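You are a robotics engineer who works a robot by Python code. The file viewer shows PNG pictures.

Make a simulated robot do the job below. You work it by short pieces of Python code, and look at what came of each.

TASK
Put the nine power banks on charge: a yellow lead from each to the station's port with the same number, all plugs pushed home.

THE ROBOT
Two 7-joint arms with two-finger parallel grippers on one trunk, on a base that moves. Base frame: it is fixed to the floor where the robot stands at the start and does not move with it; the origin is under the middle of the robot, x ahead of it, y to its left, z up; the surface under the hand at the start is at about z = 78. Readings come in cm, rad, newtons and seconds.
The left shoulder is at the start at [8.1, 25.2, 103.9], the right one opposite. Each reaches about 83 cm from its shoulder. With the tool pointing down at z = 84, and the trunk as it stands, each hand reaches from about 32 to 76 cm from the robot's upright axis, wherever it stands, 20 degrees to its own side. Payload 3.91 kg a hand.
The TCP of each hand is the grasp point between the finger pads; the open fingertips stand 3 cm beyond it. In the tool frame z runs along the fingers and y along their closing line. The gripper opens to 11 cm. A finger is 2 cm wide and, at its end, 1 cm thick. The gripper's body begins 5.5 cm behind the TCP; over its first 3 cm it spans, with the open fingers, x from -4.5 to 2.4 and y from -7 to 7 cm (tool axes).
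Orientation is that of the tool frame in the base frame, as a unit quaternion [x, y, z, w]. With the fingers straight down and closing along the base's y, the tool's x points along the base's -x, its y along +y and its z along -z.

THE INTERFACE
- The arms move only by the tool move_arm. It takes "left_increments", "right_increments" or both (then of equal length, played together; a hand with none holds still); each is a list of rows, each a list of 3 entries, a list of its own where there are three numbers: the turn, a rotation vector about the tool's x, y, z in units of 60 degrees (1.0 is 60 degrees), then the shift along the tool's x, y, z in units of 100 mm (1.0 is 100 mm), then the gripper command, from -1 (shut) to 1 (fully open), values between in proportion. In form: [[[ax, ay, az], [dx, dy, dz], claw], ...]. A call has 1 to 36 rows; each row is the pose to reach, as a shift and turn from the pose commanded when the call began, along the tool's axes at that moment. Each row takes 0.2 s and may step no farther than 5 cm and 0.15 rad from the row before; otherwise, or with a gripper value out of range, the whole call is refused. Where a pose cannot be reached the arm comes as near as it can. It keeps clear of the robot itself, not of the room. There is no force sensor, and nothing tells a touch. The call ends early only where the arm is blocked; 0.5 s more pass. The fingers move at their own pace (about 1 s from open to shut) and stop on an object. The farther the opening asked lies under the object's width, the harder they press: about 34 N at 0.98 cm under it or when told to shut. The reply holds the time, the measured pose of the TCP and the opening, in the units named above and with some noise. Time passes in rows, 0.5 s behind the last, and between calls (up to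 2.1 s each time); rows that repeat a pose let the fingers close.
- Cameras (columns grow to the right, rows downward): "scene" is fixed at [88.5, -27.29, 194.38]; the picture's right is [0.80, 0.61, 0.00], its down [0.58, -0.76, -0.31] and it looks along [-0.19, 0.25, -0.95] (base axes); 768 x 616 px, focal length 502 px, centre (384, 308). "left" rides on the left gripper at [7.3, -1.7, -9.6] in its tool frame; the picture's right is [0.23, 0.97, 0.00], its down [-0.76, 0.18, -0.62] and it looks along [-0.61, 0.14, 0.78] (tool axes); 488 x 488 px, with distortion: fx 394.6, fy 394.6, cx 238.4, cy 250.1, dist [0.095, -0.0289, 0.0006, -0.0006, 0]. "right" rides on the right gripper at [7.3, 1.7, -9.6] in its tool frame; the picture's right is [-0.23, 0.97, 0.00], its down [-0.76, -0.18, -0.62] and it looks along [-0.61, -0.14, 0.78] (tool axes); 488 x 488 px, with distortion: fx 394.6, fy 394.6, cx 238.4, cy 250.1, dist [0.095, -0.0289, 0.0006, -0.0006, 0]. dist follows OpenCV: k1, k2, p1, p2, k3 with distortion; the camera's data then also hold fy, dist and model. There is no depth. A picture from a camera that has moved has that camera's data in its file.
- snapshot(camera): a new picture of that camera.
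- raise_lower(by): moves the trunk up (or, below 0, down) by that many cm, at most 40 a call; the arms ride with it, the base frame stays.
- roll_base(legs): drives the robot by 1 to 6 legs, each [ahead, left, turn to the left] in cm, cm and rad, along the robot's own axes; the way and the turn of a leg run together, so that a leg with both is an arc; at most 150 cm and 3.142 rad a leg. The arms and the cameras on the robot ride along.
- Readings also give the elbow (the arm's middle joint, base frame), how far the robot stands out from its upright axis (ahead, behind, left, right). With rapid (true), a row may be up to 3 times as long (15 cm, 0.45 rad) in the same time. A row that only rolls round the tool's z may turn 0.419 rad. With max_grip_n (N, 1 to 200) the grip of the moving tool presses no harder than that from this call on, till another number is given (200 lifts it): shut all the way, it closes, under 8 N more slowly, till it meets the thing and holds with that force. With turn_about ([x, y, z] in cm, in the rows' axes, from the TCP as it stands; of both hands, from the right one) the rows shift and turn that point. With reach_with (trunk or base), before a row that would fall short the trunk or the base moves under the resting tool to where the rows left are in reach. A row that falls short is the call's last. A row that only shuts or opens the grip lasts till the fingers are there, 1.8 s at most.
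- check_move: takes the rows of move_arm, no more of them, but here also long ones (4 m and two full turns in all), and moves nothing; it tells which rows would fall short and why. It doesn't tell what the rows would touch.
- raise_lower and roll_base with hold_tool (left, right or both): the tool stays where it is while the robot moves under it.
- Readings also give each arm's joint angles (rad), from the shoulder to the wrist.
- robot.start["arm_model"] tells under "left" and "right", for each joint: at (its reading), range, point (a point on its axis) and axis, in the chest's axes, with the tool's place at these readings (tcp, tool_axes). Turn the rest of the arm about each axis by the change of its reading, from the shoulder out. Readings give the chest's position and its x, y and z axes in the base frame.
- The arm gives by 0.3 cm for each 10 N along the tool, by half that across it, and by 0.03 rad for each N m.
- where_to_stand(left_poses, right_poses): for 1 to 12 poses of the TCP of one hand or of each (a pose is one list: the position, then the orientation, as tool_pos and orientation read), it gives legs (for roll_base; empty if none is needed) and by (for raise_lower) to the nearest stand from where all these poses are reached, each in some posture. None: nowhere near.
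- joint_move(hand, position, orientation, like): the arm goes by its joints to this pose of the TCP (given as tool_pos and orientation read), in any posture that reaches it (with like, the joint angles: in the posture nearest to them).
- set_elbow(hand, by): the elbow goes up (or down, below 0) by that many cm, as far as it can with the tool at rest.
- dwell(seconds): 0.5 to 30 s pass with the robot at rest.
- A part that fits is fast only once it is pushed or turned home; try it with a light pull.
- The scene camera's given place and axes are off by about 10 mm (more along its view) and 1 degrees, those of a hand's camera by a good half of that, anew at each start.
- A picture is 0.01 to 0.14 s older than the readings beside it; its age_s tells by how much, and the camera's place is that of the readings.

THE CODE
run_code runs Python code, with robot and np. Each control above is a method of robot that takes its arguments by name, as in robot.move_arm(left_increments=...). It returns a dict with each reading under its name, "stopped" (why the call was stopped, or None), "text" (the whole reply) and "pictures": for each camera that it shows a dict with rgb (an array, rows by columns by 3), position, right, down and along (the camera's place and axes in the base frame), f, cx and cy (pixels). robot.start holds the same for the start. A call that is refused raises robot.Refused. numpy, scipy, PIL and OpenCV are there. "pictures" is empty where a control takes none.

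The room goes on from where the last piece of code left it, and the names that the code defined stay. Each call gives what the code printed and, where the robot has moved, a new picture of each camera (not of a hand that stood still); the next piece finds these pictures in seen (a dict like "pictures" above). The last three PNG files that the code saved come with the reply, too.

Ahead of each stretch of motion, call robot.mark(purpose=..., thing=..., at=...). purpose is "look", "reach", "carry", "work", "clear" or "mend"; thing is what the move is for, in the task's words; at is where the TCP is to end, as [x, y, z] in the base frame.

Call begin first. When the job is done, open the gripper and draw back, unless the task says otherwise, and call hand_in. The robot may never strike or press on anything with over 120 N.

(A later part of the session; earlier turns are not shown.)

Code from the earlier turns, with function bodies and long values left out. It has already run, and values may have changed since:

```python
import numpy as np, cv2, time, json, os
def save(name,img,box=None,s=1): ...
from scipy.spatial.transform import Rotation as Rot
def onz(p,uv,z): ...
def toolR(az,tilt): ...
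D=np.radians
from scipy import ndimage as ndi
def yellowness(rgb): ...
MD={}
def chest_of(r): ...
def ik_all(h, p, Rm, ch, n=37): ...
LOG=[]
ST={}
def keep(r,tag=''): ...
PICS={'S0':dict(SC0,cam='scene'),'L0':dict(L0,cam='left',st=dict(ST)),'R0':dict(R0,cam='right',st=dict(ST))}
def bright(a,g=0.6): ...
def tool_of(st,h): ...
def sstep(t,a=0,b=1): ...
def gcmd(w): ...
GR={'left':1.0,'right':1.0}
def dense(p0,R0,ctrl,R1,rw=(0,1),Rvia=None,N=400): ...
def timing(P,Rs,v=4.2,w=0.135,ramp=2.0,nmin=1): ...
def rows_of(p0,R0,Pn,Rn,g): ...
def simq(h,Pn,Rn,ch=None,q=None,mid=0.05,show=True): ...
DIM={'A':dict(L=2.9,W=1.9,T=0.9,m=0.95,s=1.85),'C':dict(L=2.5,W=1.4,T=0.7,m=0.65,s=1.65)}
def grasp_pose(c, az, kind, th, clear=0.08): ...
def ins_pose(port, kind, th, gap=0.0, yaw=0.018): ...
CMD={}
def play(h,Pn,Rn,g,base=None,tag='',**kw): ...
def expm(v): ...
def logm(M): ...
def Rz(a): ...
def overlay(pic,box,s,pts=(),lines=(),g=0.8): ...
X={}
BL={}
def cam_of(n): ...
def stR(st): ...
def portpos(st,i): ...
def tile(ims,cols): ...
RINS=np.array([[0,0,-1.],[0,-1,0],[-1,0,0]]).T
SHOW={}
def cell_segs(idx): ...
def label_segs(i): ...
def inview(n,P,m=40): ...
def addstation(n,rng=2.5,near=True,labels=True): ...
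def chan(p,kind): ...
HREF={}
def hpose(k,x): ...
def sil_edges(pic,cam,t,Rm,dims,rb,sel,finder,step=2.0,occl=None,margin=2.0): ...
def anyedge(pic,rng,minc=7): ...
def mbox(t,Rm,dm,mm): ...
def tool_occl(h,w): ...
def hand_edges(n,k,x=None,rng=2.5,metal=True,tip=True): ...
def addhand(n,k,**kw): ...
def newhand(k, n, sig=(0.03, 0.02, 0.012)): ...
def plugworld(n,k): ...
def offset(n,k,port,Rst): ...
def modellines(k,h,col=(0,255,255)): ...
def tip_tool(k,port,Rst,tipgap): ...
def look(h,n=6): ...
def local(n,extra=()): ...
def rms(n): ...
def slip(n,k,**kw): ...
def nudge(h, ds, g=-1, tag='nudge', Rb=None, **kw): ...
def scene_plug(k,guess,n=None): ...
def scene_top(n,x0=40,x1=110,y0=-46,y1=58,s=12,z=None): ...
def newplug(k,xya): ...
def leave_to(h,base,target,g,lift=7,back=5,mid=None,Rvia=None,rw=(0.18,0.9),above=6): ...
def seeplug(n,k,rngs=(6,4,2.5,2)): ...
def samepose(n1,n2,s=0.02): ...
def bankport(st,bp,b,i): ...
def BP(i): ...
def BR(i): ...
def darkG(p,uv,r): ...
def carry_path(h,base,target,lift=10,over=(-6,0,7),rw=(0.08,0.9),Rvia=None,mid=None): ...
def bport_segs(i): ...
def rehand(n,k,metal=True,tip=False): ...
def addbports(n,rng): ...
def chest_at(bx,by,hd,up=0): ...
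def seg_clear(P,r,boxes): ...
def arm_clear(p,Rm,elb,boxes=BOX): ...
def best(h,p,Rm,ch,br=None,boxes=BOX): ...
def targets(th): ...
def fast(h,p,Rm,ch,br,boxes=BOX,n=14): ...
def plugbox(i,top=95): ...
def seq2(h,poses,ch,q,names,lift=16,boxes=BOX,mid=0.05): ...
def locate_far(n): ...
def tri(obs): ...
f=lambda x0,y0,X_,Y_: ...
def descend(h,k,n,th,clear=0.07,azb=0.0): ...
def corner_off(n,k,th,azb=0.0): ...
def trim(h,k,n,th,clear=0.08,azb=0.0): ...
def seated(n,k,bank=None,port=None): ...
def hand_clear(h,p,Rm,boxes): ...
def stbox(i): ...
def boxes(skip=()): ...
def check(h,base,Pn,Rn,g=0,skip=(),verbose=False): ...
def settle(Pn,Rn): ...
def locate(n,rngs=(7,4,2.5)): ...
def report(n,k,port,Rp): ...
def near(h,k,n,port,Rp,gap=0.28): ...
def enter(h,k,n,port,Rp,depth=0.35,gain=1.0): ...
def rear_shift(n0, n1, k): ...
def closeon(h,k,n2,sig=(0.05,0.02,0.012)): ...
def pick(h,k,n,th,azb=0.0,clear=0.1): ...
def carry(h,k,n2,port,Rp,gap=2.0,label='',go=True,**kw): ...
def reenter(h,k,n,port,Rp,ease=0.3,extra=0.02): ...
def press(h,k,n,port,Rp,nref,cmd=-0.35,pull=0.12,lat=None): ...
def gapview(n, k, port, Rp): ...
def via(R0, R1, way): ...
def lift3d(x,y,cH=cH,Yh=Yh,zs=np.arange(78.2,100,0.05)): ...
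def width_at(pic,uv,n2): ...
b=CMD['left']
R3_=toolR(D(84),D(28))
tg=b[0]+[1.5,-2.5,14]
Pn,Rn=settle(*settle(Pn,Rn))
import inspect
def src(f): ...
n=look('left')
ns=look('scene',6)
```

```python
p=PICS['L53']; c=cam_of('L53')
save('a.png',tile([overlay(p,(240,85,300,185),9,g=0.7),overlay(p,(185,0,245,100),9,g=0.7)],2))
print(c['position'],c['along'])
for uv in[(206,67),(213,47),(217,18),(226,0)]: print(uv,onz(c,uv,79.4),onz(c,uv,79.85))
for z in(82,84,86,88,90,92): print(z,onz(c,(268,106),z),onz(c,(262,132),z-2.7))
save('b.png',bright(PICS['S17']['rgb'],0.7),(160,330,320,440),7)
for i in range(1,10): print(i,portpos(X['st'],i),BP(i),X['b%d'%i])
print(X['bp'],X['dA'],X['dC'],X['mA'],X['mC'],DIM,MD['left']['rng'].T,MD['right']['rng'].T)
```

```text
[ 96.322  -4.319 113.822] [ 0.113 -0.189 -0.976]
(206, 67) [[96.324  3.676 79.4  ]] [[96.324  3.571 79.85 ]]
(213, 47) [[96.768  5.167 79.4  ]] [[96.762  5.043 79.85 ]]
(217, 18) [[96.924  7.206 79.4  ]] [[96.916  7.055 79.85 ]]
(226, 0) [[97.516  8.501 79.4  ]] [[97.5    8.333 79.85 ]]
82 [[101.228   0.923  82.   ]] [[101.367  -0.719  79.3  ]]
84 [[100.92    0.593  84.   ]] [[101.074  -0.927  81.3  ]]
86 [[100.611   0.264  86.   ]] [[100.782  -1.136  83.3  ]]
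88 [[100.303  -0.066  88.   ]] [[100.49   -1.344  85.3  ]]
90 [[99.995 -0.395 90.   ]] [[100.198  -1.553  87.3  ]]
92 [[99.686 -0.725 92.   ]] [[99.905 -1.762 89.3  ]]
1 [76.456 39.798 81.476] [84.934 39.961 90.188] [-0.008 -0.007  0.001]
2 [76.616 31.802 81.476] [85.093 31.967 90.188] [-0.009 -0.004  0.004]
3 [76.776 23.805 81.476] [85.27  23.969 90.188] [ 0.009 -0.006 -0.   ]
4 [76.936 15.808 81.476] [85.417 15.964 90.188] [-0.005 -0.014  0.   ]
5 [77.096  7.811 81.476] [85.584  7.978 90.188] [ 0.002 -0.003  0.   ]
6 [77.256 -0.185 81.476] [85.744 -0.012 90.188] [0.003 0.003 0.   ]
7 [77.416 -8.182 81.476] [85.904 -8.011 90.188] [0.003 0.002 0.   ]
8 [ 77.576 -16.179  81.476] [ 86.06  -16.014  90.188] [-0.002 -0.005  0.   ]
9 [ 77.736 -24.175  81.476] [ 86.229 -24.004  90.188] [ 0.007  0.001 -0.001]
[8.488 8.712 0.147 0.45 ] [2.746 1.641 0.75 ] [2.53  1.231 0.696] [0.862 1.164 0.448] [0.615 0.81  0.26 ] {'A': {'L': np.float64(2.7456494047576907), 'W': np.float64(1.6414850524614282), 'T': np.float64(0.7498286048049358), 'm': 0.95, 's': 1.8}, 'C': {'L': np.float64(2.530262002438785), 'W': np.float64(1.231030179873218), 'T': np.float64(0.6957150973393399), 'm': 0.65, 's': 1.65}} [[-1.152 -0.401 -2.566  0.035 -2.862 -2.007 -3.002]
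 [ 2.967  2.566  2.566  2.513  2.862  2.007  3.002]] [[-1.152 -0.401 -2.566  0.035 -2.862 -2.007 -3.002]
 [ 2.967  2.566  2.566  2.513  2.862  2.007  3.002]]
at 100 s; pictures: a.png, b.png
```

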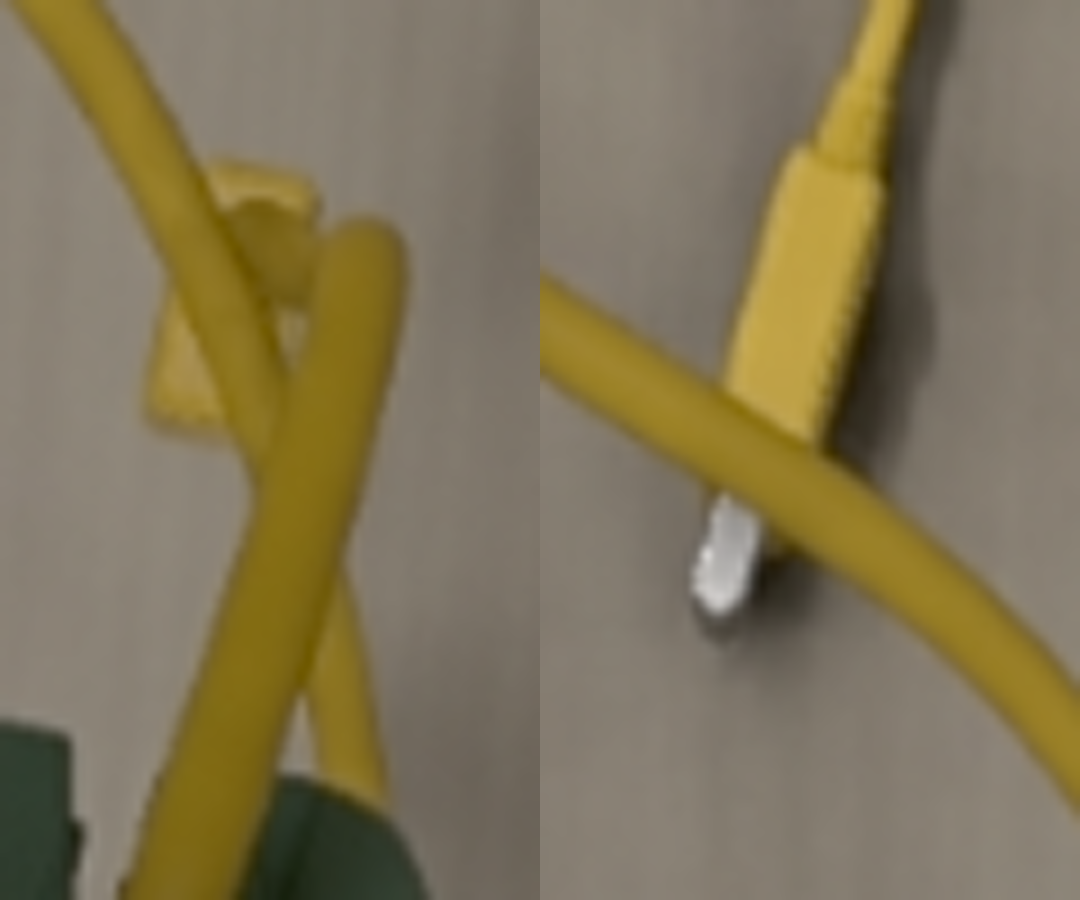

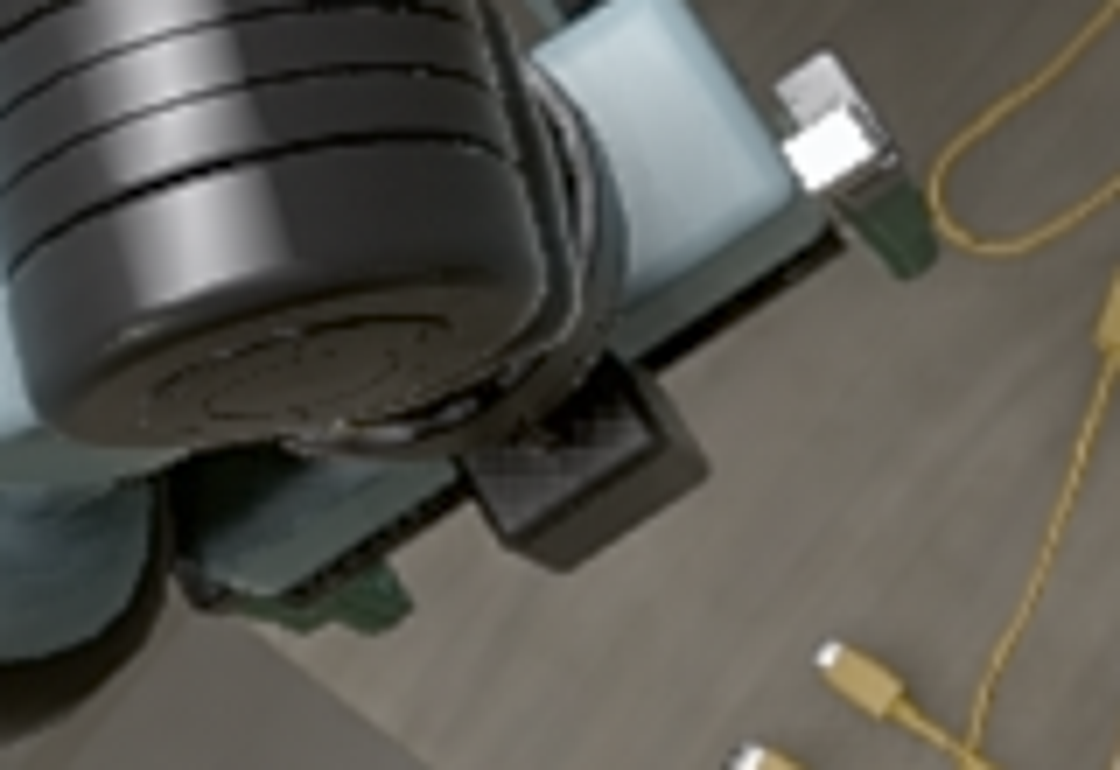

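```python
ch=chest_of(ST); Rst=stR(X['st'])
for th in(40,50,60):
    p,Rm=ins_pose(portpos(X['st'],4),'A',th,gap=0.5,yaw=0.02)
    for nm,c_ in[('here',ch),('h0',chest_at(30.5,-6,0,10)),('h-.15',chest_at(32,-3,-0.15,10)),('near',chest_at(17,0,0,0)),('near10',chest_at(20,0,0,10))]:
        o=ik_all('right',p,Rm,c_)
        o=sorted(o,key=lambda x:-x[1].min())
        print(th,nm,len(o),[(x[0].round(2).tolist(),round(x[1].min(),2),x[2].round(0).tolist()) for x in o[:1]],[(x[0].round(2).tolist(),round(x[1].min(),2),x[2].round(0).tolist()) for x in o if x[0][5]>0][:1])
p,Rm=ins_pose(portpos(X['st'],4),'A',50,gap=0.5,yaw=0.02)
print(robot.where_to_stand(right_poses=[[float(v) for v in np.r_[p,Rot.from_matrix(Rm).as_quat()]]])['text'])
print(robot.where_to_stand(left_poses=[[float(v) for v in np.r_[p,Rot.from_matrix(Rm).as_quat()]]])['text'])
for t,s in LOG[-16:]: print(t,s['time_s'],s['left_tool_pos'],s['left_width'],np.round(s['left_joint angles'],2))
```

```text
40 here 0 [] []
40 h0 0 [] []
40 h-.15 0 [] []
40 near 0 [] []
40 near10 0 [] []
50 here 0 [] []
50 h0 0 [] []
50 h-.15 0 [] []
50 near 42 [([1.42, -0.26, -1.55, 1.08, -1.03, -1.41, 1.77], np.float64(0.14), [48.0, -14.0, 83.0])] [([1.42, -0.26, -1.55, 1.08, 2.12, 1.41, -1.38], np.float64(0.14), [48.0, -14.0, 83.0])]
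50 near10 0 [] []
60 here 0 [] []
60 h0 0 [] []
60 h-.15 0 [] []
60 near 0 [] []
60 near10 0 [] []
legs: [[-7.5, 22.5, 0.0]]
by: -10.0
legs: []
by: 0.0
pre8C 66.3 [101.75, 29.65, 84.14] 2.56 [ 2.02  0.78 -2.13  1.05  1.22 -1.44 -0.96]
down8C 67.8 [101.62, 29.38, 81.42] 2.56 [ 1.94  0.71 -2.1   0.92  1.26 -1.43 -0.93]
shut8C 68.4 [101.67, 29.36, 81.49] 1.18 [ 1.94  0.71 -2.1   0.92  1.26 -1.44 -0.93]
carry8C 73.4 [82.29, 31.85, 95.79] 1.18 [ 2.51  2.09 -2.11  2.4   0.71 -1.02  0.86]
near8C 74.5 [82.32, 32.18, 93.83] 1.18 [ 2.53  2.11 -2.22  2.38  0.62 -0.98  0.86]
enter8C 75.6 [82.07, 32.08, 93.49] 1.18 [ 2.53  2.11 -2.23  2.38  0.59 -0.96  0.88]
reenter8C 77.1 [82.11, 31.82, 93.39] 1.18 [ 2.46  2.08 -2.18  2.39  0.58 -0.95  0.93]
press8C 78.6 [82.17, 32.08, 93.19] 1.18 [ 2.44  2.08 -2.18  2.38  0.58 -0.93  0.93]
press 79.3 [82.13, 31.89, 93.0] 1.18 [ 2.45  2.08 -2.2   2.38  0.54 -0.91  0.95]
overhook 85.1 [96.22, 32.12, 101.1] 2.96 [ 2.17  1.22 -1.58  1.28  1.58 -1.7  -2.07]
overcord 86.9 [92.16, 19.47, 90.37] 1.97 [ 2.    1.1  -1.67  1.44  1.76 -1.51 -1.97]
oncord 88.2 [91.74, 18.97, 85.41] 1.97 [ 1.89  1.08 -1.68  1.43  1.74 -1.42 -1.99]
pinch 88.8 [91.74, 18.97, 85.42] 0.18 [ 1.89  1.08 -1.68  1.43  1.74 -1.42 -1.99]
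draw 92.2 [97.85, -4.99, 87.78] 0.18 [ 1.98  0.41 -1.71  1.03  1.55 -1.46 -0.77]
lean 94.2 [96.27, -3.53, 88.51] 0.18 [ 1.99  0.14 -1.95  0.82  1.4  -1.8  -0.66]
lift 96.4 [97.7, -6.12, 102.52] 0.18 [ 2.2   0.15 -1.8   0.79  1.5  -1.89 -0.81]
at 100 s; pictures: scene
```

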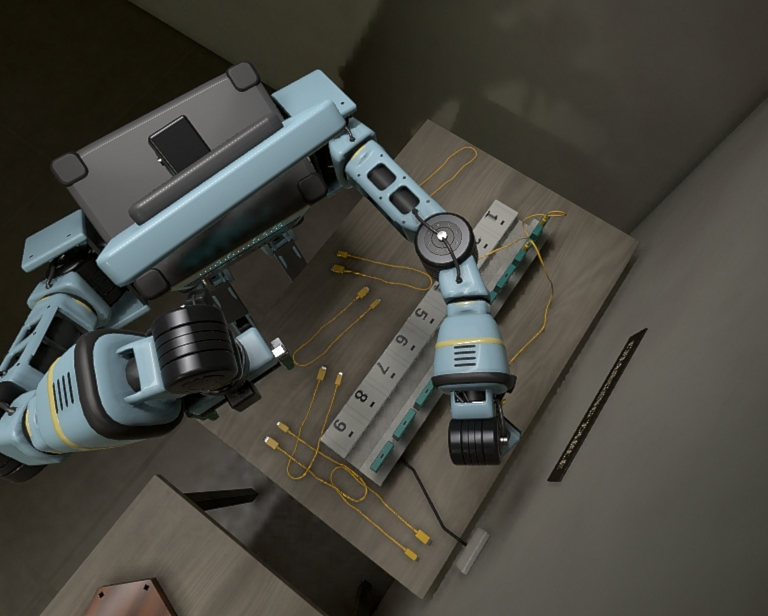

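```python
ch=chest_of(ST)
for az in(150,165,180):
  for y in(-6,-10):
    pl=np.array([76,y,108.]); Rl=toolR(D(az),0)
    ol=sorted(ik_all('left',pl,Rl,ch),key=lambda x:-x[1].min()); ol=[x for x in ol if x[0][5]<0]
    d=np.array([np.cos(D(az)),np.sin(D(az)),0]); c=pl+4*d+[0,0,-15.7]
    Rr=toolR(D(az+90),-D(40)); pr=c+[0,0,1.5]-0.8*np.array([np.cos(D(az+270)),np.sin(D(az+270)),0])
    orr=sorted([x for x in ik_all('right',pr,Rr,ch) if x[0][5]>0],key=lambda x:-x[1].min())
    print(az,y,'L',[(x[0].round(2).tolist(),round(x[1].min(),2),x[2].round(0).tolist()) for x in ol[:1]],'\n     R',[(x[0].round(2).tolist(),round(x[1].min(),2),x[2].round(0).tolist()) for x in orr[:1]])
print(HREF['2A'],hpose('2A',X['h2A']))
```

```text
150 -6 L [([2.47, 0.64, -1.71, 1.95, 1.95, -1.56, 1.07], np.float64(0.44), [74.0, 25.0, 126.0])] 
     R [([2.2, 0.13, -1.91, 1.93, -1.97, 0.6, -2.45], np.float64(0.53), [59.0, -43.0, 119.0])]
150 -10 L [([2.47, 0.52, -1.72, 1.86, 1.96, -1.54, 1.09], np.float64(0.47), [75.0, 21.0, 127.0])] 
     R [([2.3, 0.21, -2.02, 1.98, -1.94, 0.48, -2.46], np.float64(0.53), [58.0, -46.0, 122.0])]
165 -6 L [([2.47, 0.64, -1.71, 1.95, 1.95, -1.56, 1.34], np.float64(0.44), [74.0, 25.0, 126.0])] 
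     R [([2.55, -0.04, -2.29, 1.86, -0.47, 0.12, 2.4], np.float64(0.27), [58.0, -38.0, 129.0])]
165 -10 L [([2.47, 0.52, -1.72, 1.86, 1.96, -1.54, 1.35], np.float64(0.47), [75.0, 21.0, 127.0])] 
     R [([2.48, 0.13, -2.25, 1.9, -0.89, 0.2, 2.69], np.float64(0.31), [57.0, -43.0, 127.0])]
180 -6 L [([2.47, 0.64, -1.71, 1.95, 1.95, -1.56, 1.6], np.float64(0.44), [74.0, 25.0, 126.0])] 
     R [([2.27, 0.14, -2.02, 1.74, -0.88, 0.52, 2.4], np.float64(0.54), [59.0, -44.0, 121.0])]
180 -10 L [([2.47, 0.52, -1.72, 1.86, 1.96, -1.54, 1.62], np.float64(0.47), [75.0, 21.0, 127.0])] 
     R [([2.19, 0.29, -1.93, 1.79, -1.02, 0.63, 2.42], np.float64(0.58), [57.0, -48.0, 118.0])]
(array([-0.529,  0.   ,  3.165]), array([[ 0.638,  0.   ,  0.77 ],
       [ 0.   , -1.   ,  0.   ],
       [ 0.77 ,  0.   , -0.638]])) (array([-0.557, -0.037,  3.101]), array([[ 0.639, -0.001,  0.769],
       [ 0.004, -1.   , -0.005],
       [ 0.769,  0.006, -0.639]]))
at 100 s; pictures: none, as the robot has not moved
```

```python
hA=hpose('2A',X['h2A']); hA=(np.array([-0.55,0,3.1]),HREF['2A'][1])
def airpose(c,naz):
    Rp=Rz(naz-np.pi)@RINS; tR=Rp@hA[1].T; return c-tR@hA[0],tR
bR=tool_of(ST,'right'); q0=np.array(ST['right_joint angles'])
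for az in(105,120,135):
  for c in([74,-4,92],[74,-10,92],[78,-10,93],[78,-15,93]):
    pr,Rr=airpose(np.array(c,float),D(az+90))
    Pn,Rn=timing(*dense(bR[0],bR[1],[pr-14*Rr[:,2],pr],Rr,rw=(0,0.7)))
    o=simq('right',Pn,Rn,ch,q0,show=False,mid=0.02); W=pr-19*Rr[:,2]
    print(az,c,'err %.2f'%max(x[1] for x in o),np.min([x[2] for x in o],0).round(2),o[-1][0].round(2),o[-1][3][3].round(0),'wrist in chest',(ch[1].T@(W-ch[0])).round(0))
p,Rm=ins_pose(portpos(X['st'],4),'A',50,gap=0.5,yaw=0.02)
for b in[(17,8,0,0),(17,13,0,0),(17,18,0,0),(17,13,0,10),(17,18,0,10),(17,0,0.25,0),(17,0,0.25,10),(17,5,0.2,0),(17,5,0.2,10),(17,-4,0.35,0),(17,-4,0.35,10)]:
    o=[x for x in ik_all('right',p,Rm,chest_at(*b)) if x[0][5]>0 and x[2][2]>92]; o=sorted(o,key=lambda x:-x[1].min())
    print(b,len(o),[(x[0].round(2).tolist(),round(x[1].min(),2),x[2].round(0).tolist()) for x in o[:1]],'wrist in chest',(chest_at(*b)[1].T@(p-19*Rm[:,2]-chest_at(*b)[0])).round(0))
```

```text
105 [74, -4, 92] err 0.00 [0.34 0.33 0.7  0.31 0.59 0.04 1.16] [ 2.2  -0.07 -1.87  1.99 -2.27  1.23 -1.43] [ 61. -37. 119.] wrist in chest [25.  7.  5.]
105 [74, -10, 92] err 0.00 [0.34 0.53 0.72 0.21 0.53 0.04 1.16] [ 2.15  0.13 -1.85  2.11 -2.33  1.24 -1.51] [ 60. -43. 117.] wrist in chest [26.  2.  6.]
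105 [78, -10, 93] err 0.00 [0.34 0.53 0.75 0.33 0.58 0.04 1.16] [ 2.14  0.13 -1.81  1.98 -2.28  1.18 -1.64] [ 60. -43. 117.] wrist in chest [29.  3.  8.]
105 [78, -15, 93] err 0.00 [0.35 0.69 0.78 0.27 0.56 0.04 1.15] [ 2.09  0.29 -1.78  2.06 -2.3   1.18 -1.74] [ 57. -48. 116.] wrist in chest [31. -2.  9.]
120 [74, -4, 92] err 0.00 [0.34 0.47 0.78 0.28 0.55 0.04 1.16] [ 2.08  0.07 -1.79  2.02 -2.31  1.12 -1.79] [ 60. -41. 115.] wrist in chest [27.  5.  6.]
120 [74, -10, 92] err 0.00 [0.35 0.67 0.82 0.2  0.53 0.04 1.09] [ 2.02  0.27 -1.75  2.12 -2.33  1.12 -1.91] [ 58. -48. 113.] wrist in chest [29. -1.  7.]
120 [78, -10, 93] err 0.00 [0.35 0.65 0.85 0.32 0.62 0.04 0.97] [ 2.03  0.25 -1.72  1.99 -2.25  1.06 -2.03] [ 58. -47. 114.] wrist in chest [32.  0.  9.]
120 [78, -15, 93] err 0.00 [0.35 0.8  0.89 0.28 0.63 0.04 0.85] [ 1.99  0.4  -1.68  2.05 -2.23  1.04 -2.14] [ 55. -51. 113.] wrist in chest [33. -5. 10.]
135 [74, -4, 92] err 0.00 [0.34 0.57 0.87 0.31 0.65 0.04 0.77] [ 1.97  0.17 -1.7   1.99 -2.22  0.99 -2.22] [ 59. -45. 112.] wrist in chest [30.  2.  7.]
135 [74, -10, 92] err 0.00 [0.35 0.76 0.92 0.26 0.68 0.04 0.62] [ 1.92  0.36 -1.65  2.08 -2.18  0.98 -2.35] [ 56. -50. 111.] wrist in chest [31. -3.  8.]
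135 [78, -10, 93] err 0.00 [0.35 0.72 0.94 0.38 0.78 0.04 0.5 ] [ 1.94  0.32 -1.62  1.94 -2.08  0.94 -2.48] [ 57. -49. 111.] wrist in chest [34. -2. 11.]
135 [78, -15, 93] err 0.00 [0.35 0.82 0.98 0.36 0.84 0.04 0.37] [ 1.91  0.46 -1.58  1.98 -2.03  0.93 -2.61] [ 54. -53. 111.] wrist in chest [36. -7. 11.]
(17, 8, 0, 0) 4 [([1.81, -0.09, -2.06, 1.4, 2.64, 1.75, -1.11], np.float64(0.22), [56.0, -12.0, 92.0])] wrist in chest [43.  7. -6.]
(17, 13, 0, 0) 4 [([1.84, 0.05, -2.08, 1.56, 2.6, 1.78, -1.1], np.float64(0.23), [56.0, -11.0, 93.0])] wrist in chest [43.  2. -6.]
(17, 18, 0, 0) 6 [([1.81, 0.21, -2.05, 1.68, 2.5, 1.75, -1.13], np.float64(0.26), [56.0, -12.0, 92.0])] wrist in chest [43. -3. -6.]
(17, 13, 0, 10) 9 [([1.37, 0.02, -1.84, 1.12, 2.22, 1.49, -1.04], np.float64(0.42), [48.0, -10.0, 93.0])] wrist in chest [ 49.   2. -18.]
(17, 18, 0, 10) 10 [([1.37, 0.16, -1.83, 1.27, 2.19, 1.49, -1.04], np.float64(0.52), [48.0, -10.0, 93.0])] wrist in chest [ 49.  -3. -18.]
(17, 0, 0.25, 0) 3 [([1.83, -0.04, -2.06, 1.39, 2.75, 1.9, -1.12], np.float64(0.11), [60.0, -11.0, 93.0])] wrist in chest [45.  5. -4.]
(17, 0, 0.25, 10) 8 [([1.34, -0.11, -1.75, 0.9, 2.29, 1.58, -1.08], np.float64(0.29), [51.0, -11.0, 93.0])] wrist in chest [ 51.   5. -16.]
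(17, 5, 0.2, 0) 3 [([1.84, 0.04, -2.08, 1.52, 2.7, 1.91, -1.11], np.float64(0.1), [60.0, -11.0, 93.0])] wrist in chest [44.  2. -5.]
(17, 5, 0.2, 10) 8 [([1.33, 0.01, -1.75, 1.07, 2.25, 1.59, -1.1], np.float64(0.41), [51.0, -11.0, 92.0])] wrist in chest [ 50.   2. -17.]
(17, -4, 0.35, 0) 2 [([1.84, -0.03, -2.06, 1.34, 2.8, 1.94, -1.11], np.float64(0.06), [61.0, -11.0, 93.0])] wrist in chest [47.  5. -3.]
(17, -4, 0.35, 10) 8 [([1.31, -0.12, -1.66, 0.82, 2.26, 1.59, -1.09], np.float64(0.28), [51.0, -11.0, 92.0])] wrist in chest [ 53.   5. -16.]
at 100 s; pictures: none, as the robot has not moved
```

```python
def bestq(h,p,Rm,c_,br,bx=None,n=24):
    bx=bx or boxes()
    o=[(min(x[1].min()*15,arm_clear(p,Rm,x[2],bx)),x) for x in ik_all(h,p,Rm,c_,n) if np.sign(x[0][5])==br and x[0][2]<0.3]
    if not o: return None
    s,x=max(o,key=lambda a:a[0]); return round(s,1),x[0].round(2).tolist(),x[2].round(0).tolist(),sum(1 for a in o if a[0]>1.5)
T={}
for k in['4A','4C','5A','5C','6A','6C','7A','7C']: T[k]=grasp_pose(X['p'+k][:2],X['p'+k][2],k[1],D(50 if k[0]!='7' else 35))
for i in(4,6,7,8,9): T['P%d'%i]=ins_pose(portpos(X['st'],i),'A',D(50),0.3,0.02)
for i in(5,7,8,9): T['B%d'%i]=ins_pose(BP(i),'C',D(50),0.3,0.02)
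for b in[(17,0,0,0),(22,0,0,10)]:
    print(b)
    for k,(p,Rm) in T.items(): print(' ',k,bestq('right',p,Rm,chest_at(*b),1),'|',bestq('right',p,Rm,chest_at(*b),-1))
print(LOG[0][1]['left_joint angles'],robot.start['left_joint angles'])
```

```text
(17, 0, 0, 0)
  4A (np.float64(5.5), [2.35, 0.48, -2.17, 2.15, -2.45, 0.26, 0.88], [55.0, -39.0, 109.0], 8) | (np.float64(5.5), [2.35, 0.48, -2.17, 2.15, 0.69, -0.26, -2.27], [55.0, -39.0, 109.0], 6)
  4C (np.float64(7.4), [2.25, 0.54, -2.05, 2.02, -1.89, 0.28, 0.25], [55.0, -40.0, 106.0], 10) | (np.float64(4.4), [2.36, 0.48, -2.18, 2.02, 1.14, -0.18, -2.71], [55.0, -38.0, 109.0], 4)
  5A (np.float64(6.7), [2.3, 0.93, -2.11, 1.72, -0.55, 0.98, -1.67], [47.0, -50.0, 106.0], 10) | (np.float64(6.7), [1.98, 0.99, -1.68, 1.72, 2.34, -1.11, 1.65], [46.0, -51.0, 101.0], 9)
  5C (np.float64(5.6), [2.33, 0.76, -2.19, 1.53, -0.4, 1.05, -1.79], [51.0, -46.0, 107.0], 10) | (np.float64(5.6), [2.1, 0.84, -1.83, 1.53, 2.48, -1.14, 1.53], [49.0, -48.0, 102.0], 9)
  6A (np.float64(1.2), [2.29, 0.59, -2.3, 1.06, -0.88, 1.93, -2.87], [54.0, -42.0, 106.0], 0) | (np.float64(1.9), [2.34, 0.54, -2.44, 1.06, 2.36, -1.88, 0.22], [55.0, -41.0, 108.0], 1)
  6C (np.float64(0.2), [2.39, 0.46, -2.53, 1.13, -0.65, 1.8, -2.87], [55.0, -38.0, 109.0], 0) | (np.float64(0.2), [2.39, 0.46, -2.53, 1.13, 2.49, -1.8, 0.27], [55.0, -38.0, 109.0], 0)
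  7A None | None
  7C None | None
  P4 (np.float64(2.6), [2.05, -0.23, -1.6, 1.25, -2.35, 1.47, -1.63], [57.0, -15.0, 101.0], 8) | (np.float64(2.6), [2.05, -0.23, -1.6, 1.25, 0.79, -1.47, 1.51], [57.0, -15.0, 101.0], 10)
  P6 (np.float64(9.2), [2.32, 0.21, -1.9, 1.77, -2.19, 1.28, -1.42], [58.0, -29.0, 109.0], 14) | (np.float64(9.6), [2.23, 0.24, -1.79, 1.77, 0.89, -1.36, 1.66], [58.0, -30.0, 106.0], 15)
  P7 (np.float64(8.8), [2.32, 0.45, -1.9, 1.93, -2.25, 1.25, -1.49], [56.0, -37.0, 109.0], 13) | (np.float64(8.8), [2.32, 0.45, -1.9, 1.93, 0.89, -1.25, 1.65], [56.0, -37.0, 109.0], 13)
  P8 (np.float64(7.4), [2.33, 0.69, -1.93, 2.02, -2.28, 1.17, -1.6], [52.0, -44.0, 108.0], 12) | (np.float64(7.4), [2.33, 0.69, -1.93, 2.02, 0.86, -1.17, 1.54], [52.0, -44.0, 108.0], 12)
  P9 (np.float64(6.9), [2.37, 0.91, -1.99, 2.05, -2.28, 1.06, -1.76], [48.0, -50.0, 108.0], 10) | (np.float64(6.9), [2.37, 0.91, -1.99, 2.05, 0.86, -1.06, 1.39], [48.0, -50.0, 108.0], 10)
  B5 (np.float64(5.2), [2.22, -0.06, -1.54, 1.18, -2.18, 1.38, -1.88], [58.0, -20.0, 107.0], 14) | (np.float64(5.2), [2.22, -0.06, -1.54, 1.18, 0.96, -1.38, 1.26], [58.0, -20.0, 107.0], 17)
  B7 (np.float64(10.1), [2.24, 0.4, -1.57, 1.58, -2.14, 1.34, -1.92], [57.0, -36.0, 107.0], 14) | (np.float64(10.1), [2.24, 0.4, -1.57, 1.58, 1.0, -1.34, 1.23], [57.0, -36.0, 107.0], 20)
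  B8 (np.float64(10.8), [2.22, 0.61, -1.55, 1.67, -2.13, 1.29, -2.02], [54.0, -42.0, 107.0], 14) | (np.float64(10.8), [2.22, 0.61, -1.55, 1.67, 1.02, -1.29, 1.12], [54.0, -42.0, 107.0], 17)
  B9 (np.float64(11.2), [2.22, 0.79, -1.55, 1.7, -2.08, 1.21, -2.16], [51.0, -47.0, 106.0], 14) | (np.float64(11.2), [2.22, 0.79, -1.55, 1.7, 1.06, -1.21, 0.98], [51.0, -47.0, 106.0], 15)
(22, 0, 0, 10)
  4A (np.float64(6.8), [1.6, 0.6, -1.78, 2.06, -2.38, 0.51, 0.31], [54.0, -42.0, 101.0], 15) | (np.float64(6.8), [1.84, 0.52, -2.06, 2.06, 0.48, -0.37, -2.39], [57.0, -40.0, 107.0], 14)
  4C (np.float64(8.5), [1.75, 0.56, -1.9, 1.94, -2.21, 0.36, 0.25], [56.0, -41.0, 105.0], 13) | (np.float64(6.0), [1.96, 0.47, -2.17, 1.94, 0.48, -0.21, -2.29], [58.0, -38.0, 110.0], 10)
  5A (np.float64(6.7), [1.89, 0.92, -2.01, 1.68, -0.67, 0.88, -1.76], [50.0, -50.0, 110.0], 14) | (np.float64(6.7), [1.74, 0.95, -1.8, 1.68, 2.33, -0.95, 1.47], [48.0, -51.0, 107.0], 13)
  5C (np.float64(5.6), [1.98, 0.76, -2.13, 1.49, -0.49, 0.93, -1.89], [53.0, -46.0, 111.0], 15) | (np.float64(5.6), [1.75, 0.82, -1.77, 1.49, 2.37, -1.04, 1.43], [51.0, -48.0, 107.0], 13)
  6A (np.float64(2.4), [1.91, 0.63, -2.08, 1.04, -1.08, 1.84, -2.84], [56.0, -43.0, 109.0], 3) | (np.float64(3.2), [1.98, 0.59, -2.23, 1.04, 2.16, -1.78, 0.27], [56.0, -42.0, 110.0], 4)
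  6C (np.float64(0.2), [2.09, 0.46, -2.49, 1.1, -0.73, 1.64, -2.87], [58.0, -38.0, 113.0], 0) | (np.float64(0.2), [2.09, 0.46, -2.49, 1.1, 2.41, -1.64, 0.27], [58.0, -38.0, 113.0], 0)
  7A (np.float64(1.5), [1.88, 0.18, -2.38, 0.3, -0.83, 0.57, 0.06], [60.0, -29.0, 107.0], 0) | (np.float64(0.2), [1.64, 0.04, 0.25, 0.3, -0.13, -0.84, 2.99], [59.0, -27.0, 104.0], 0)
  7C None | None
  P4 (np.float64(2.6), [1.69, -0.23, -1.62, 1.25, -2.62, 1.45, -1.59], [57.0, -15.0, 103.0], 6) | (np.float64(2.6), [1.62, -0.23, -1.53, 1.25, 0.43, -1.49, 1.48], [57.0, -15.0, 101.0], 10)
  P6 (np.float64(7.2), [2.1, 0.15, -2.08, 1.77, -2.38, 1.22, -1.21], [61.0, -27.0, 115.0], 10) | (np.float64(9.4), [1.92, 0.22, -1.87, 1.77, 0.65, -1.35, 1.76], [60.0, -30.0, 109.0], 17)
  P7 (np.float64(5.9), [2.17, 0.35, -2.17, 1.93, -2.46, 1.14, -1.2], [60.0, -34.0, 116.0], 9) | (np.float64(8.8), [1.97, 0.45, -1.93, 1.93, 0.61, -1.27, 1.76], [59.0, -37.0, 111.0], 15)
  P8 (np.float64(4.7), [2.16, 0.6, -2.18, 2.02, -2.55, 1.08, -1.31], [57.0, -42.0, 116.0], 9) | (np.float64(7.4), [2.04, 0.66, -2.04, 2.02, 0.57, -1.14, 1.72], [56.0, -43.0, 113.0], 14)
  P9 (np.float64(4.0), [2.01, 0.9, -2.0, 2.05, -2.6, 1.03, -1.59], [50.0, -50.0, 112.0], 9) | (np.float64(6.9), [2.01, 0.9, -2.0, 2.05, 0.55, -1.03, 1.55], [50.0, -50.0, 112.0], 13)
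  B5 (np.float64(5.6), [1.94, -0.03, -1.61, 1.3, -2.36, 1.35, -1.73], [61.0, -21.0, 111.0], 13) | (np.float64(5.6), [1.94, -0.03, -1.61, 1.3, 0.78, -1.35, 1.41], [61.0, -21.0, 111.0], 18)
  B7 (np.float64(9.0), [2.12, 0.41, -1.84, 1.69, -2.26, 1.17, -1.66], [59.0, -36.0, 116.0], 13) | (np.float64(11.4), [2.02, 0.43, -1.71, 1.69, 0.82, -1.25, 1.41], [59.0, -36.0, 113.0], 20)
  B8 (np.float64(9.1), [2.21, 0.6, -1.96, 1.78, -2.24, 1.04, -1.7], [57.0, -42.0, 118.0], 12) | (np.float64(11.0), [2.09, 0.63, -1.8, 1.78, 0.86, -1.13, 1.37], [56.0, -42.0, 115.0], 20)
  B9 (np.float64(9.4), [2.19, 0.8, -1.94, 1.81, -2.24, 0.97, -1.86], [53.0, -47.0, 117.0], 13) | (np.float64(10.5), [2.05, 0.83, -1.75, 1.81, 0.87, -1.05, 1.2], [52.0, -48.0, 114.0], 20)
[2.557, 0.822, -1.192, 2.028, 2.162, -2.011, 1.398] [2.557, 0.822, -1.192, 2.028, 2.162, -2.011, 1.398]
at 100 s; pictures: none, as the robot has not moved
```

```python
for th in(40,45,50,60):
    p,Rm=ins_pose(portpos(X['st'],4),'A',D(th),0.3,0.02)
    print(th,'here R',bestq('right',p,Rm,ch,1),bestq('right',p,Rm,ch,-1),'L',bestq('left',p,Rm,ch,-1),'wrist in chest',(ch[1].T@(p-19*Rm[:,2]-ch[0])).round(0))
p,Rm=ins_pose(portpos(X['st'],4),'A',D(50),0.3,0.02)
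for b in[(17,0,0,0),(17,3,0,0),(17,5,0,0),(20,3,0,10),(17,3,0,10),(17,5,0,10)]:
    print(b,bestq('right',p,Rm,chest_at(*b),1),bestq('right',p,Rm,chest_at(*b),-1))
TL={}
for k in['1A','1C','3A','3C']: TL[k]=grasp_pose(X['p'+k][:2],X['p'+k][2],k[1],D(50))
for i in(2,5): TL['P%d'%i]=ins_pose(portpos(X['st'],i),'A',D(50),0.3,0.02)
for i in(3,4): TL['B%d'%i]=ins_pose(BP(i),'C',D(50),0.3,0.02)
for b in[(17,3,0,0),(17,3,0,10)]:
    print(b)
    for k,(p,Rm) in TL.items(): print(' ',k,bestq('left',p,Rm,chest_at(*b),-1))
```

```text
40 here R None None L None wrist in chest [23. 29. -9.]
45 here R None None L None wrist in chest [24. 30. -7.]
50 here R None None L None wrist in chest [24. 30. -5.]
60 here R None None L None wrist in chest [26. 31. -2.]
(17, 0, 0, 0) (np.float64(2.6), [2.05, -0.23, -1.6, 1.25, -2.35, 1.47, -1.63], [57.0, -15.0, 101.0], 8) (np.float64(2.6), [2.05, -0.23, -1.6, 1.25, 0.79, -1.47, 1.51], [57.0, -15.0, 101.0], 10)
(17, 3, 0, 0) (np.float64(4.1), [2.06, -0.13, -1.61, 1.38, -2.35, 1.49, -1.6], [58.0, -15.0, 101.0], 11) (np.float64(4.1), [2.06, -0.13, -1.61, 1.38, 0.79, -1.49, 1.54], [58.0, -15.0, 101.0], 14)
(17, 5, 0, 0) (np.float64(5.0), [1.99, -0.07, -1.52, 1.46, -2.44, 1.55, -1.65], [58.0, -15.0, 99.0], 12) (np.float64(5.0), [1.99, -0.07, -1.52, 1.46, 0.7, -1.55, 1.49], [58.0, -15.0, 99.0], 15)
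(20, 3, 0, 10) (np.float64(3.8), [1.71, -0.14, -1.62, 1.3, -2.61, 1.43, -1.61], [56.0, -15.0, 103.0], 8) (np.float64(3.9), [1.71, -0.14, -1.62, 1.3, 0.54, -1.43, 1.53], [56.0, -15.0, 103.0], 14)
(17, 3, 0, 10) (np.float64(3.5), [1.72, -0.17, -1.61, 1.17, -2.58, 1.35, -1.68], [53.0, -14.0, 104.0], 8) (np.float64(3.5), [1.72, -0.17, -1.61, 1.17, 0.56, -1.35, 1.46], [53.0, -14.0, 104.0], 13)
(17, 5, 0, 10) (np.float64(4.4), [1.8, -0.11, -1.71, 1.26, -2.49, 1.31, -1.6], [54.0, -14.0, 106.0], 9) (np.float64(4.5), [1.73, -0.1, -1.61, 1.26, 0.56, -1.36, 1.48], [54.0, -14.0, 104.0], 15)
(17, 3, 0, 0)
  1A (np.float64(8.4), [0.79, 1.33, -0.39, 1.95, 2.15, -1.28, 1.73], [30.0, 60.0, 96.0], 11)
  1C (np.float64(6.5), [0.34, 1.13, 0.18, 2.08, 2.0, -1.47, 1.83], [25.0, 59.0, 90.0], 12)
  3A (np.float64(7.1), [1.79, 0.49, -1.45, 1.79, 2.11, -1.49, 1.66], [54.0, 41.0, 94.0], 9)
  3C (np.float64(8.0), [1.78, 0.62, -1.47, 1.91, 2.12, -1.47, 1.65], [52.0, 45.0, 94.0], 9)
  P2 (np.float64(6.3), [1.49, 0.98, -0.92, 2.09, 0.73, -1.41, 0.96], [42.0, 54.0, 93.0], 9)
  P5 (np.float64(9.7), [2.27, 0.35, -1.84, 1.87, 0.89, -1.34, 1.69], [57.0, 37.0, 107.0], 14)
  B3 (np.float64(10.2), [2.16, 0.72, -1.47, 1.74, 0.99, -1.32, 1.08], [52.0, 48.0, 105.0], 15)
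  B4 (np.float64(10.2), [2.28, 0.52, -1.64, 1.66, 1.03, -1.3, 1.25], [55.0, 42.0, 108.0], 17)
(17, 3, 0, 10)
  1A (np.float64(9.0), [0.66, 1.04, -0.4, 1.72, 1.9, -1.37, 1.62], [29.0, 56.0, 98.0], 13)
  1C (np.float64(9.0), [0.41, 1.06, -0.19, 1.84, 1.89, -1.36, 1.62], [24.0, 57.0, 98.0], 13)
  3A (np.float64(7.1), [1.59, 0.41, -1.56, 1.54, 2.02, -1.45, 1.42], [51.0, 39.0, 100.0], 12)
  3C (np.float64(8.0), [1.57, 0.54, -1.57, 1.66, 2.01, -1.43, 1.42], [49.0, 43.0, 101.0], 11)
  P2 (np.float64(9.1), [1.0, 0.74, -0.63, 1.9, 0.46, -1.31, 0.73], [38.0, 49.0, 93.0], 19)
  P5 (np.float64(10.7), [1.85, 0.33, -1.77, 1.68, 0.63, -1.29, 1.61], [54.0, 36.0, 108.0], 20)
  B3 (np.float64(13.1), [2.01, 0.67, -1.69, 1.62, 0.88, -1.08, 1.18], [51.0, 47.0, 113.0], 21)
  B4 (np.float64(12.2), [2.05, 0.47, -1.75, 1.55, 0.89, -1.13, 1.32], [54.0, 41.0, 114.0], 20)
at 100 s; pictures: none, as the robot has not moved
```

```python
def play2(L,R,tag='',**kw):
    # L,R: (base,Pn,Rn,g)
    a={}
    for h,(b,Pn,Rn,g) in(('left',L),('right',R)): a[h+'_increments']=rows_of(b[0],b[1],Pn,Rn,g)
    r=keep(robot.move_arm(**a,**kw),tag)
    for h,(b,Pn,Rn,g) in(('left',L),('right',R)):
        GR[h]=float(np.broadcast_to(g,len(Pn))[-1]); CMD[h]=(Pn[-1].copy(),Rn[-1].copy()); tp,tR=tool_of(ST,h)
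        print(tag,h,'rows',len(Pn),'t',ST['time_s'],'pos',tp,'err',(tp-Pn[-1]).round(2),'rot',logm(tR@Rn[-1].T).round(3),'w',ST[h+'_width'],'q',ST[h+'_joint angles'],'elbow',ST[h+'_elbow'],'chest',ST['chest position'])
    return r
def check2(L,R):
    a={}
    for h,(b,Pn,Rn,g) in(('left',L),('right',R)): a[h+'_increments']=rows_of(b[0],b[1],Pn,Rn,g)
    t=robot.check_move(**a)['text']; print(t); return 'every row is in reach' in t
bL=CMD['left']; bR=tool_of(ST,'right')
RL=toolR(D(132),D(12)); RL=RL@expm(np.array([-D(18),0,0])); print('wrist dir',-RL[:,2],'tool y',RL[:,1])
pL=np.array([79.5,-10,108.])
Pd,Rd=dense(bL[0],bL[1],[np.array(v,float) for v in([98,0,113],[90,13,116],[73,13,116],[75,-4,110],pL)],RL,rw=(0.05,0.9))
PL_,RL_=timing(Pd,Rd,v=3.0,ramp=4)
cP=np.array([76.5,-7,92.5]); pr,Rr=airpose(cP,D(205)); pS=pr-9*Rr[:,2]
PR_,RR_=timing(*dense(bR[0],bR[1],[np.array([64,-22,116.]),pS],Rr,rw=(0,0.85)),nmin=len(PL_),ramp=4)
gR=np.linspace(1,gcmd(3.6),len(PR_))
print(PL_.round(1)); print(len(PL_),len(PR_),pS)
check('left',bL,PL_,RL_,-1); check('right',bR,PR_,RR_,gR); check2((bL,PL_,RL_,-1),(bR,PR_,RR_,gR))
```

```text
wrist dir [-0.097 -0.354  0.93 ] tool y [0.75  0.589 0.302]
[[ 98.   -6.  102.9]
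 [ 98.   -5.4 103.8]
 [ 97.8  -4.3 105.3]
 [ 97.2  -2.6 107.1]
 [ 96.2  -0.6 108.9]
 [ 94.8   1.5 110.5]
 [ 92.9   3.4 111.8]
 [ 90.8   5.1 112.8]
 [ 88.2   6.4 113.5]
 [ 85.4   7.  113.9]
 [ 82.5   6.8 113.9]
 [ 79.9   5.5 113.4]
 [ 78.2   3.3 112.6]
 [ 77.2   0.6 111.7]
 [ 77.   -2.1 110.7]
 [ 77.3  -4.9 109.8]
 [ 78.   -7.2 108.9]
 [ 78.7  -8.8 108.4]
 [ 79.3  -9.7 108.1]
 [ 79.5 -10.  108. ]]
20 20 [ 69.115 -10.444 101.461]
rows 20 sim err 0.00 margins [0.32 0.54 0.71 0.58 0.9  0.   2.18] end q [ 2.51  0.3  -1.85  1.63  1.91 -1.79  0.67] elbow [ 74.  14. 129.]
 clear arm 7.1 (row 0) hand 5.3 (row 0) tips [11, 11, 11, 11, 13, 14, 16, 16, 17, 17, 17, 17, 16, 15, 15, 14, 13, 13, 13, 13]
  every row is in reach
rows 20 sim err 0.00 margins [0.34 0.63 0.93 0.21 0.71 0.02 1.13] end q [ 2.19  0.23 -1.64  2.22 -2.15  1.26 -1.76] elbow [ 58. -46. 119.]
 clear arm 30.5 (row 19) hand 21.9 (row 19) tips [37, 37, 35, 34, 33, 31, 30, 29, 28, 27, 25, 24, 22, 21, 19, 18, 16, 15, 15, 15]
  every row is in reach
every row is in reach
at 100 s; pictures: scene
```

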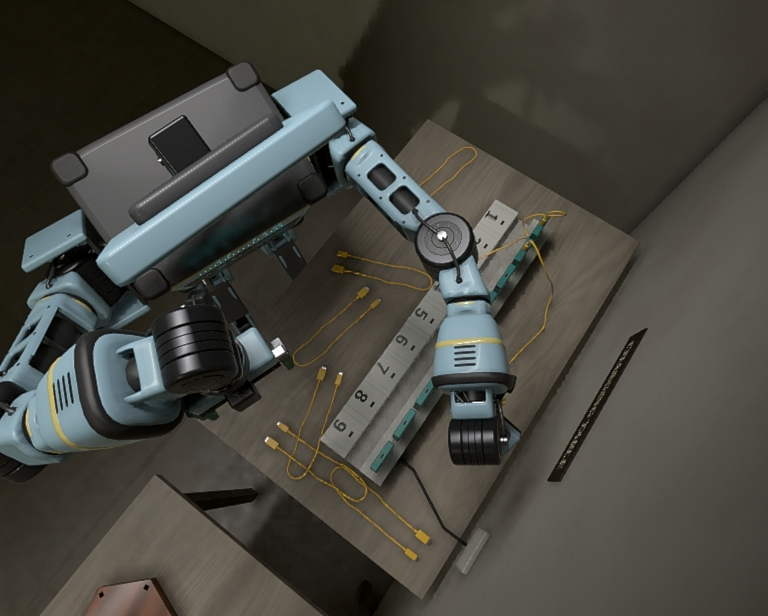

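```python
RL=toolR(D(130),D(10))@expm(np.array([D(14),0,0])); print('wrist dir',-RL[:,2],'tool y',RL[:,1])
def rv(u): return toolR(D(84+46*u),D(28-18*min(1,u*2.5)))@expm(np.array([D(14)*sstep(np.clip((u-0.4)/0.6,0,1)),0,0]))
pL=np.array([79.5,-10,108.])
Pd,Rd=dense(bL[0],bL[1],[np.array(v,float) for v in([97,0,113],[90,13,116],[73,13,116],[75,-4,110],pL)],RL,Rvia=rv)
PL_,RL_=timing(Pd,Rd,v=3.0,ramp=4)
PR_,RR_=timing(*dense(bR[0],bR[1],[np.array([64,-22,116.]),pS],Rr,rw=(0,0.85)),nmin=len(PL_),ramp=4)
gR=np.linspace(1,gcmd(3.6),len(PR_))
check('left',bL,PL_,RL_,-1); check2((bL,PL_,RL_,-1),(bR,PR_,RR_,gR))
ext=lambda P,Rn,p,n=3:(np.vstack([P]+[P[-1]+(p-P[-1])*(i+1)/n for i in range(n)]),np.concatenate([Rn]+[Rn[-1:]]*n))
for dz in(0,3):
    check2((bL,*ext(PL_,RL_,pL),-1),(bR,*ext(PR_,RR_,pr+[0,0,dz]),0))
o=simq('left',PL_,RL_,show=False,mid=0.02); print(np.array([x[0] for x in o]).round(2)[::2])
```

```text
wrist dir [0.294 0.026 0.956] tool y [ 0.716  0.656 -0.238]
rows 20 sim err 0.00 margins [0.45 0.54 0.75 0.68 0.69 0.04 2.18] end q [ 2.35  0.5  -1.68  1.55  2.15 -1.66  0.53] elbow [ 76.  20. 124.]
 clear arm 7.1 (row 1) hand 5.3 (row 0) tips [11, 11, 11, 12, 13, 14, 15, 16, 16, 17, 17, 17, 16, 16, 15, 15, 14, 14, 14, 14]
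  every row is in reach
every row is in reach
every row is in reach
every row is in reach
[[ 2.21  0.14 -1.81  0.75  1.5  -1.9  -0.82]
 [ 2.25  0.22 -1.79  0.84  1.55 -1.92 -0.77]
 [ 2.33  0.38 -1.76  1.05  1.63 -1.95 -0.64]
 [ 2.41  0.57 -1.73  1.29  1.73 -1.97 -0.48]
 [ 2.48  0.76 -1.69  1.55  1.84 -1.95 -0.27]
 [ 2.52  0.84 -1.68  1.75  1.97 -1.94  0.  ]
 [ 2.5   0.81 -1.67  1.84  2.11 -1.86  0.27]
 [ 2.45  0.7  -1.68  1.79  2.16 -1.75  0.43]
 [ 2.39  0.58 -1.68  1.66  2.16 -1.68  0.51]
 [ 2.35  0.51 -1.68  1.57  2.15 -1.66  0.53]]
at 100 s; pictures: scene
```

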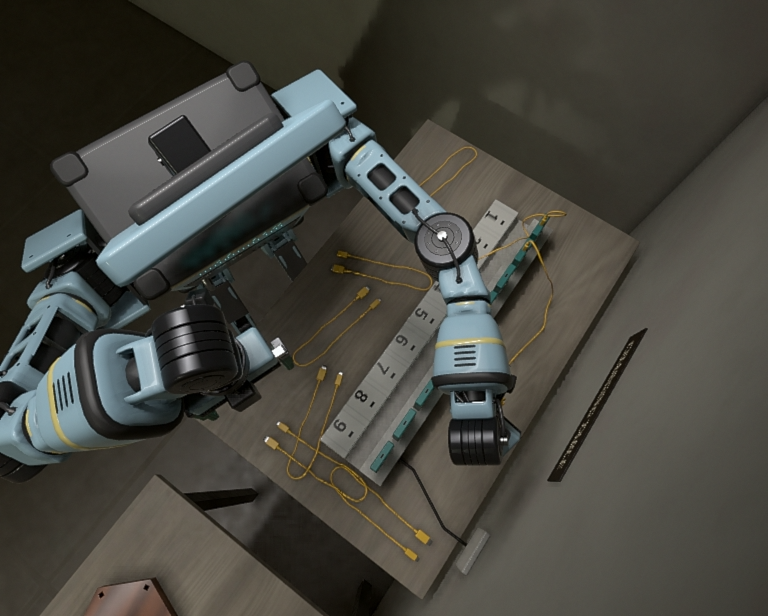

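```python
robot.mark(purpose='carry',thing='yellow lead of power bank 4, its large plug to the right hand',at=[79.5,-10.0,108.0])
play2((bL,PL_,RL_,-1),(bR,PR_,RR_,gR),tag='meet')
```

```text
meet left rows 20 t 104.6 pos [ 79.17  -9.97 107.97] err [-0.33  0.03 -0.03] rot [-0.002  0.003 -0.011] w 0.18 q [2.508, 0.476, -1.899, 1.569, 2.292, -1.539, 0.44] elbow [74.33, 19.8, 127.64] chest [34.5, -7.28, 115.2]
meet right rows 20 t 104.6 pos [ 69.14 -10.39 101.57] err [0.03 0.05 0.11] rot [-0.004 -0.     0.002] w 3.56 q [2.201, 0.222, -1.641, 2.218, -2.14, 1.258, -1.756] elbow [58.13, -46.21, 119.62] chest [34.5, -7.28, 115.2]
at 105 s; pictures: scene, right, left
```

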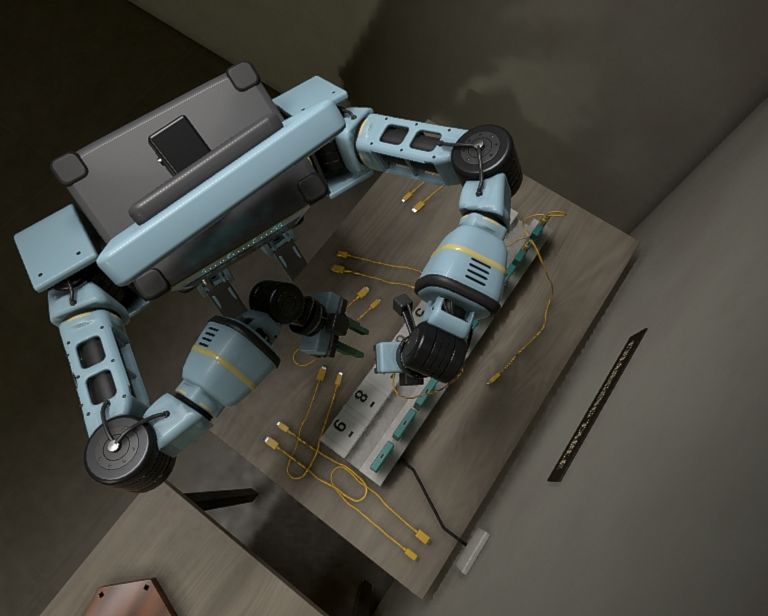

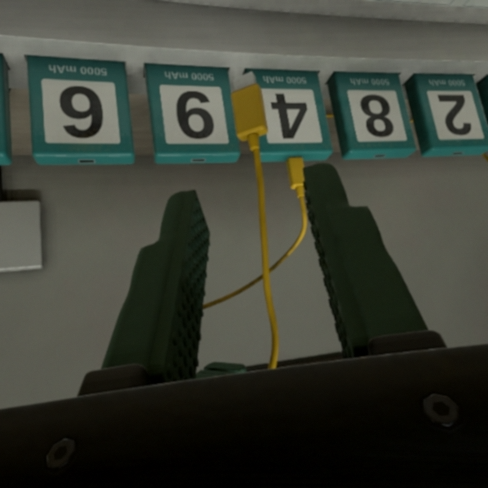

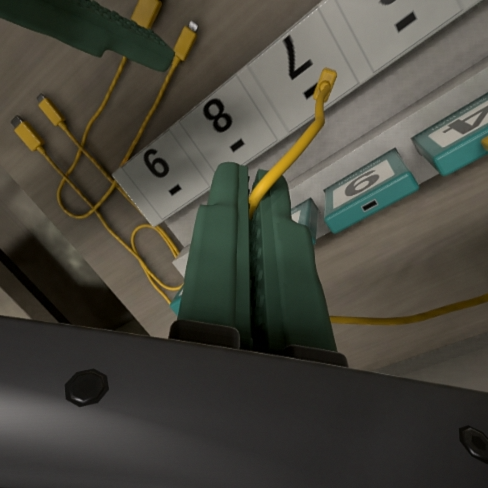

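```python
Q=[robot.snapshot(camera='right')['pictures']['right'] for i in range(6)]
for q in Q:
    Y=yellowness(q['rgb'].astype(float))[70:135,215:285]; m=Y>0.5*Y.max(); print(np.round(ndi.center_of_mass(m),2),end=' ')
nR=look('right'); nL=look('left'); print(nR,nL)
print(locate(nR),rms(nR)); print(locate(nL),rms(nL))
save('a.png',tile([overlay(PICS[nR],(210,55,290,165),8,g=0.6),overlay(PICS[nL],(290,40,370,150),8,g=0.7)],2))
save('b.png',tile([overlay(PICS[m],(0,0,488,330),1.5,[(v,(255,0,0)) for q,v in SHOW.items() if q[1]==m]) for m in(nR,nL)],2))
```

```text
[46.16 42.24] [46.16 42.2 ] [46.15 42.22] [46.15 42.25] [46.13 42.21] [46.13 42.2 ] R4 L54
([0, 0, 0, 36, 41, 31, 48, 55, 0], []) {'rd': 0.81, 'lab4': 0.16, 'lab5': 0.15, 'lab6': 0.65, 'lab7': 0.15, 'lab8': 0.17}
([62, 83, 26, 32, 0, 0], []) {'rd': 0.79, 'pedge': 0.19, 'cell': 0.43, 'lab6': 0.42, 'lab7': 0.25}
at 106 s; pictures: a.png, b.png
```

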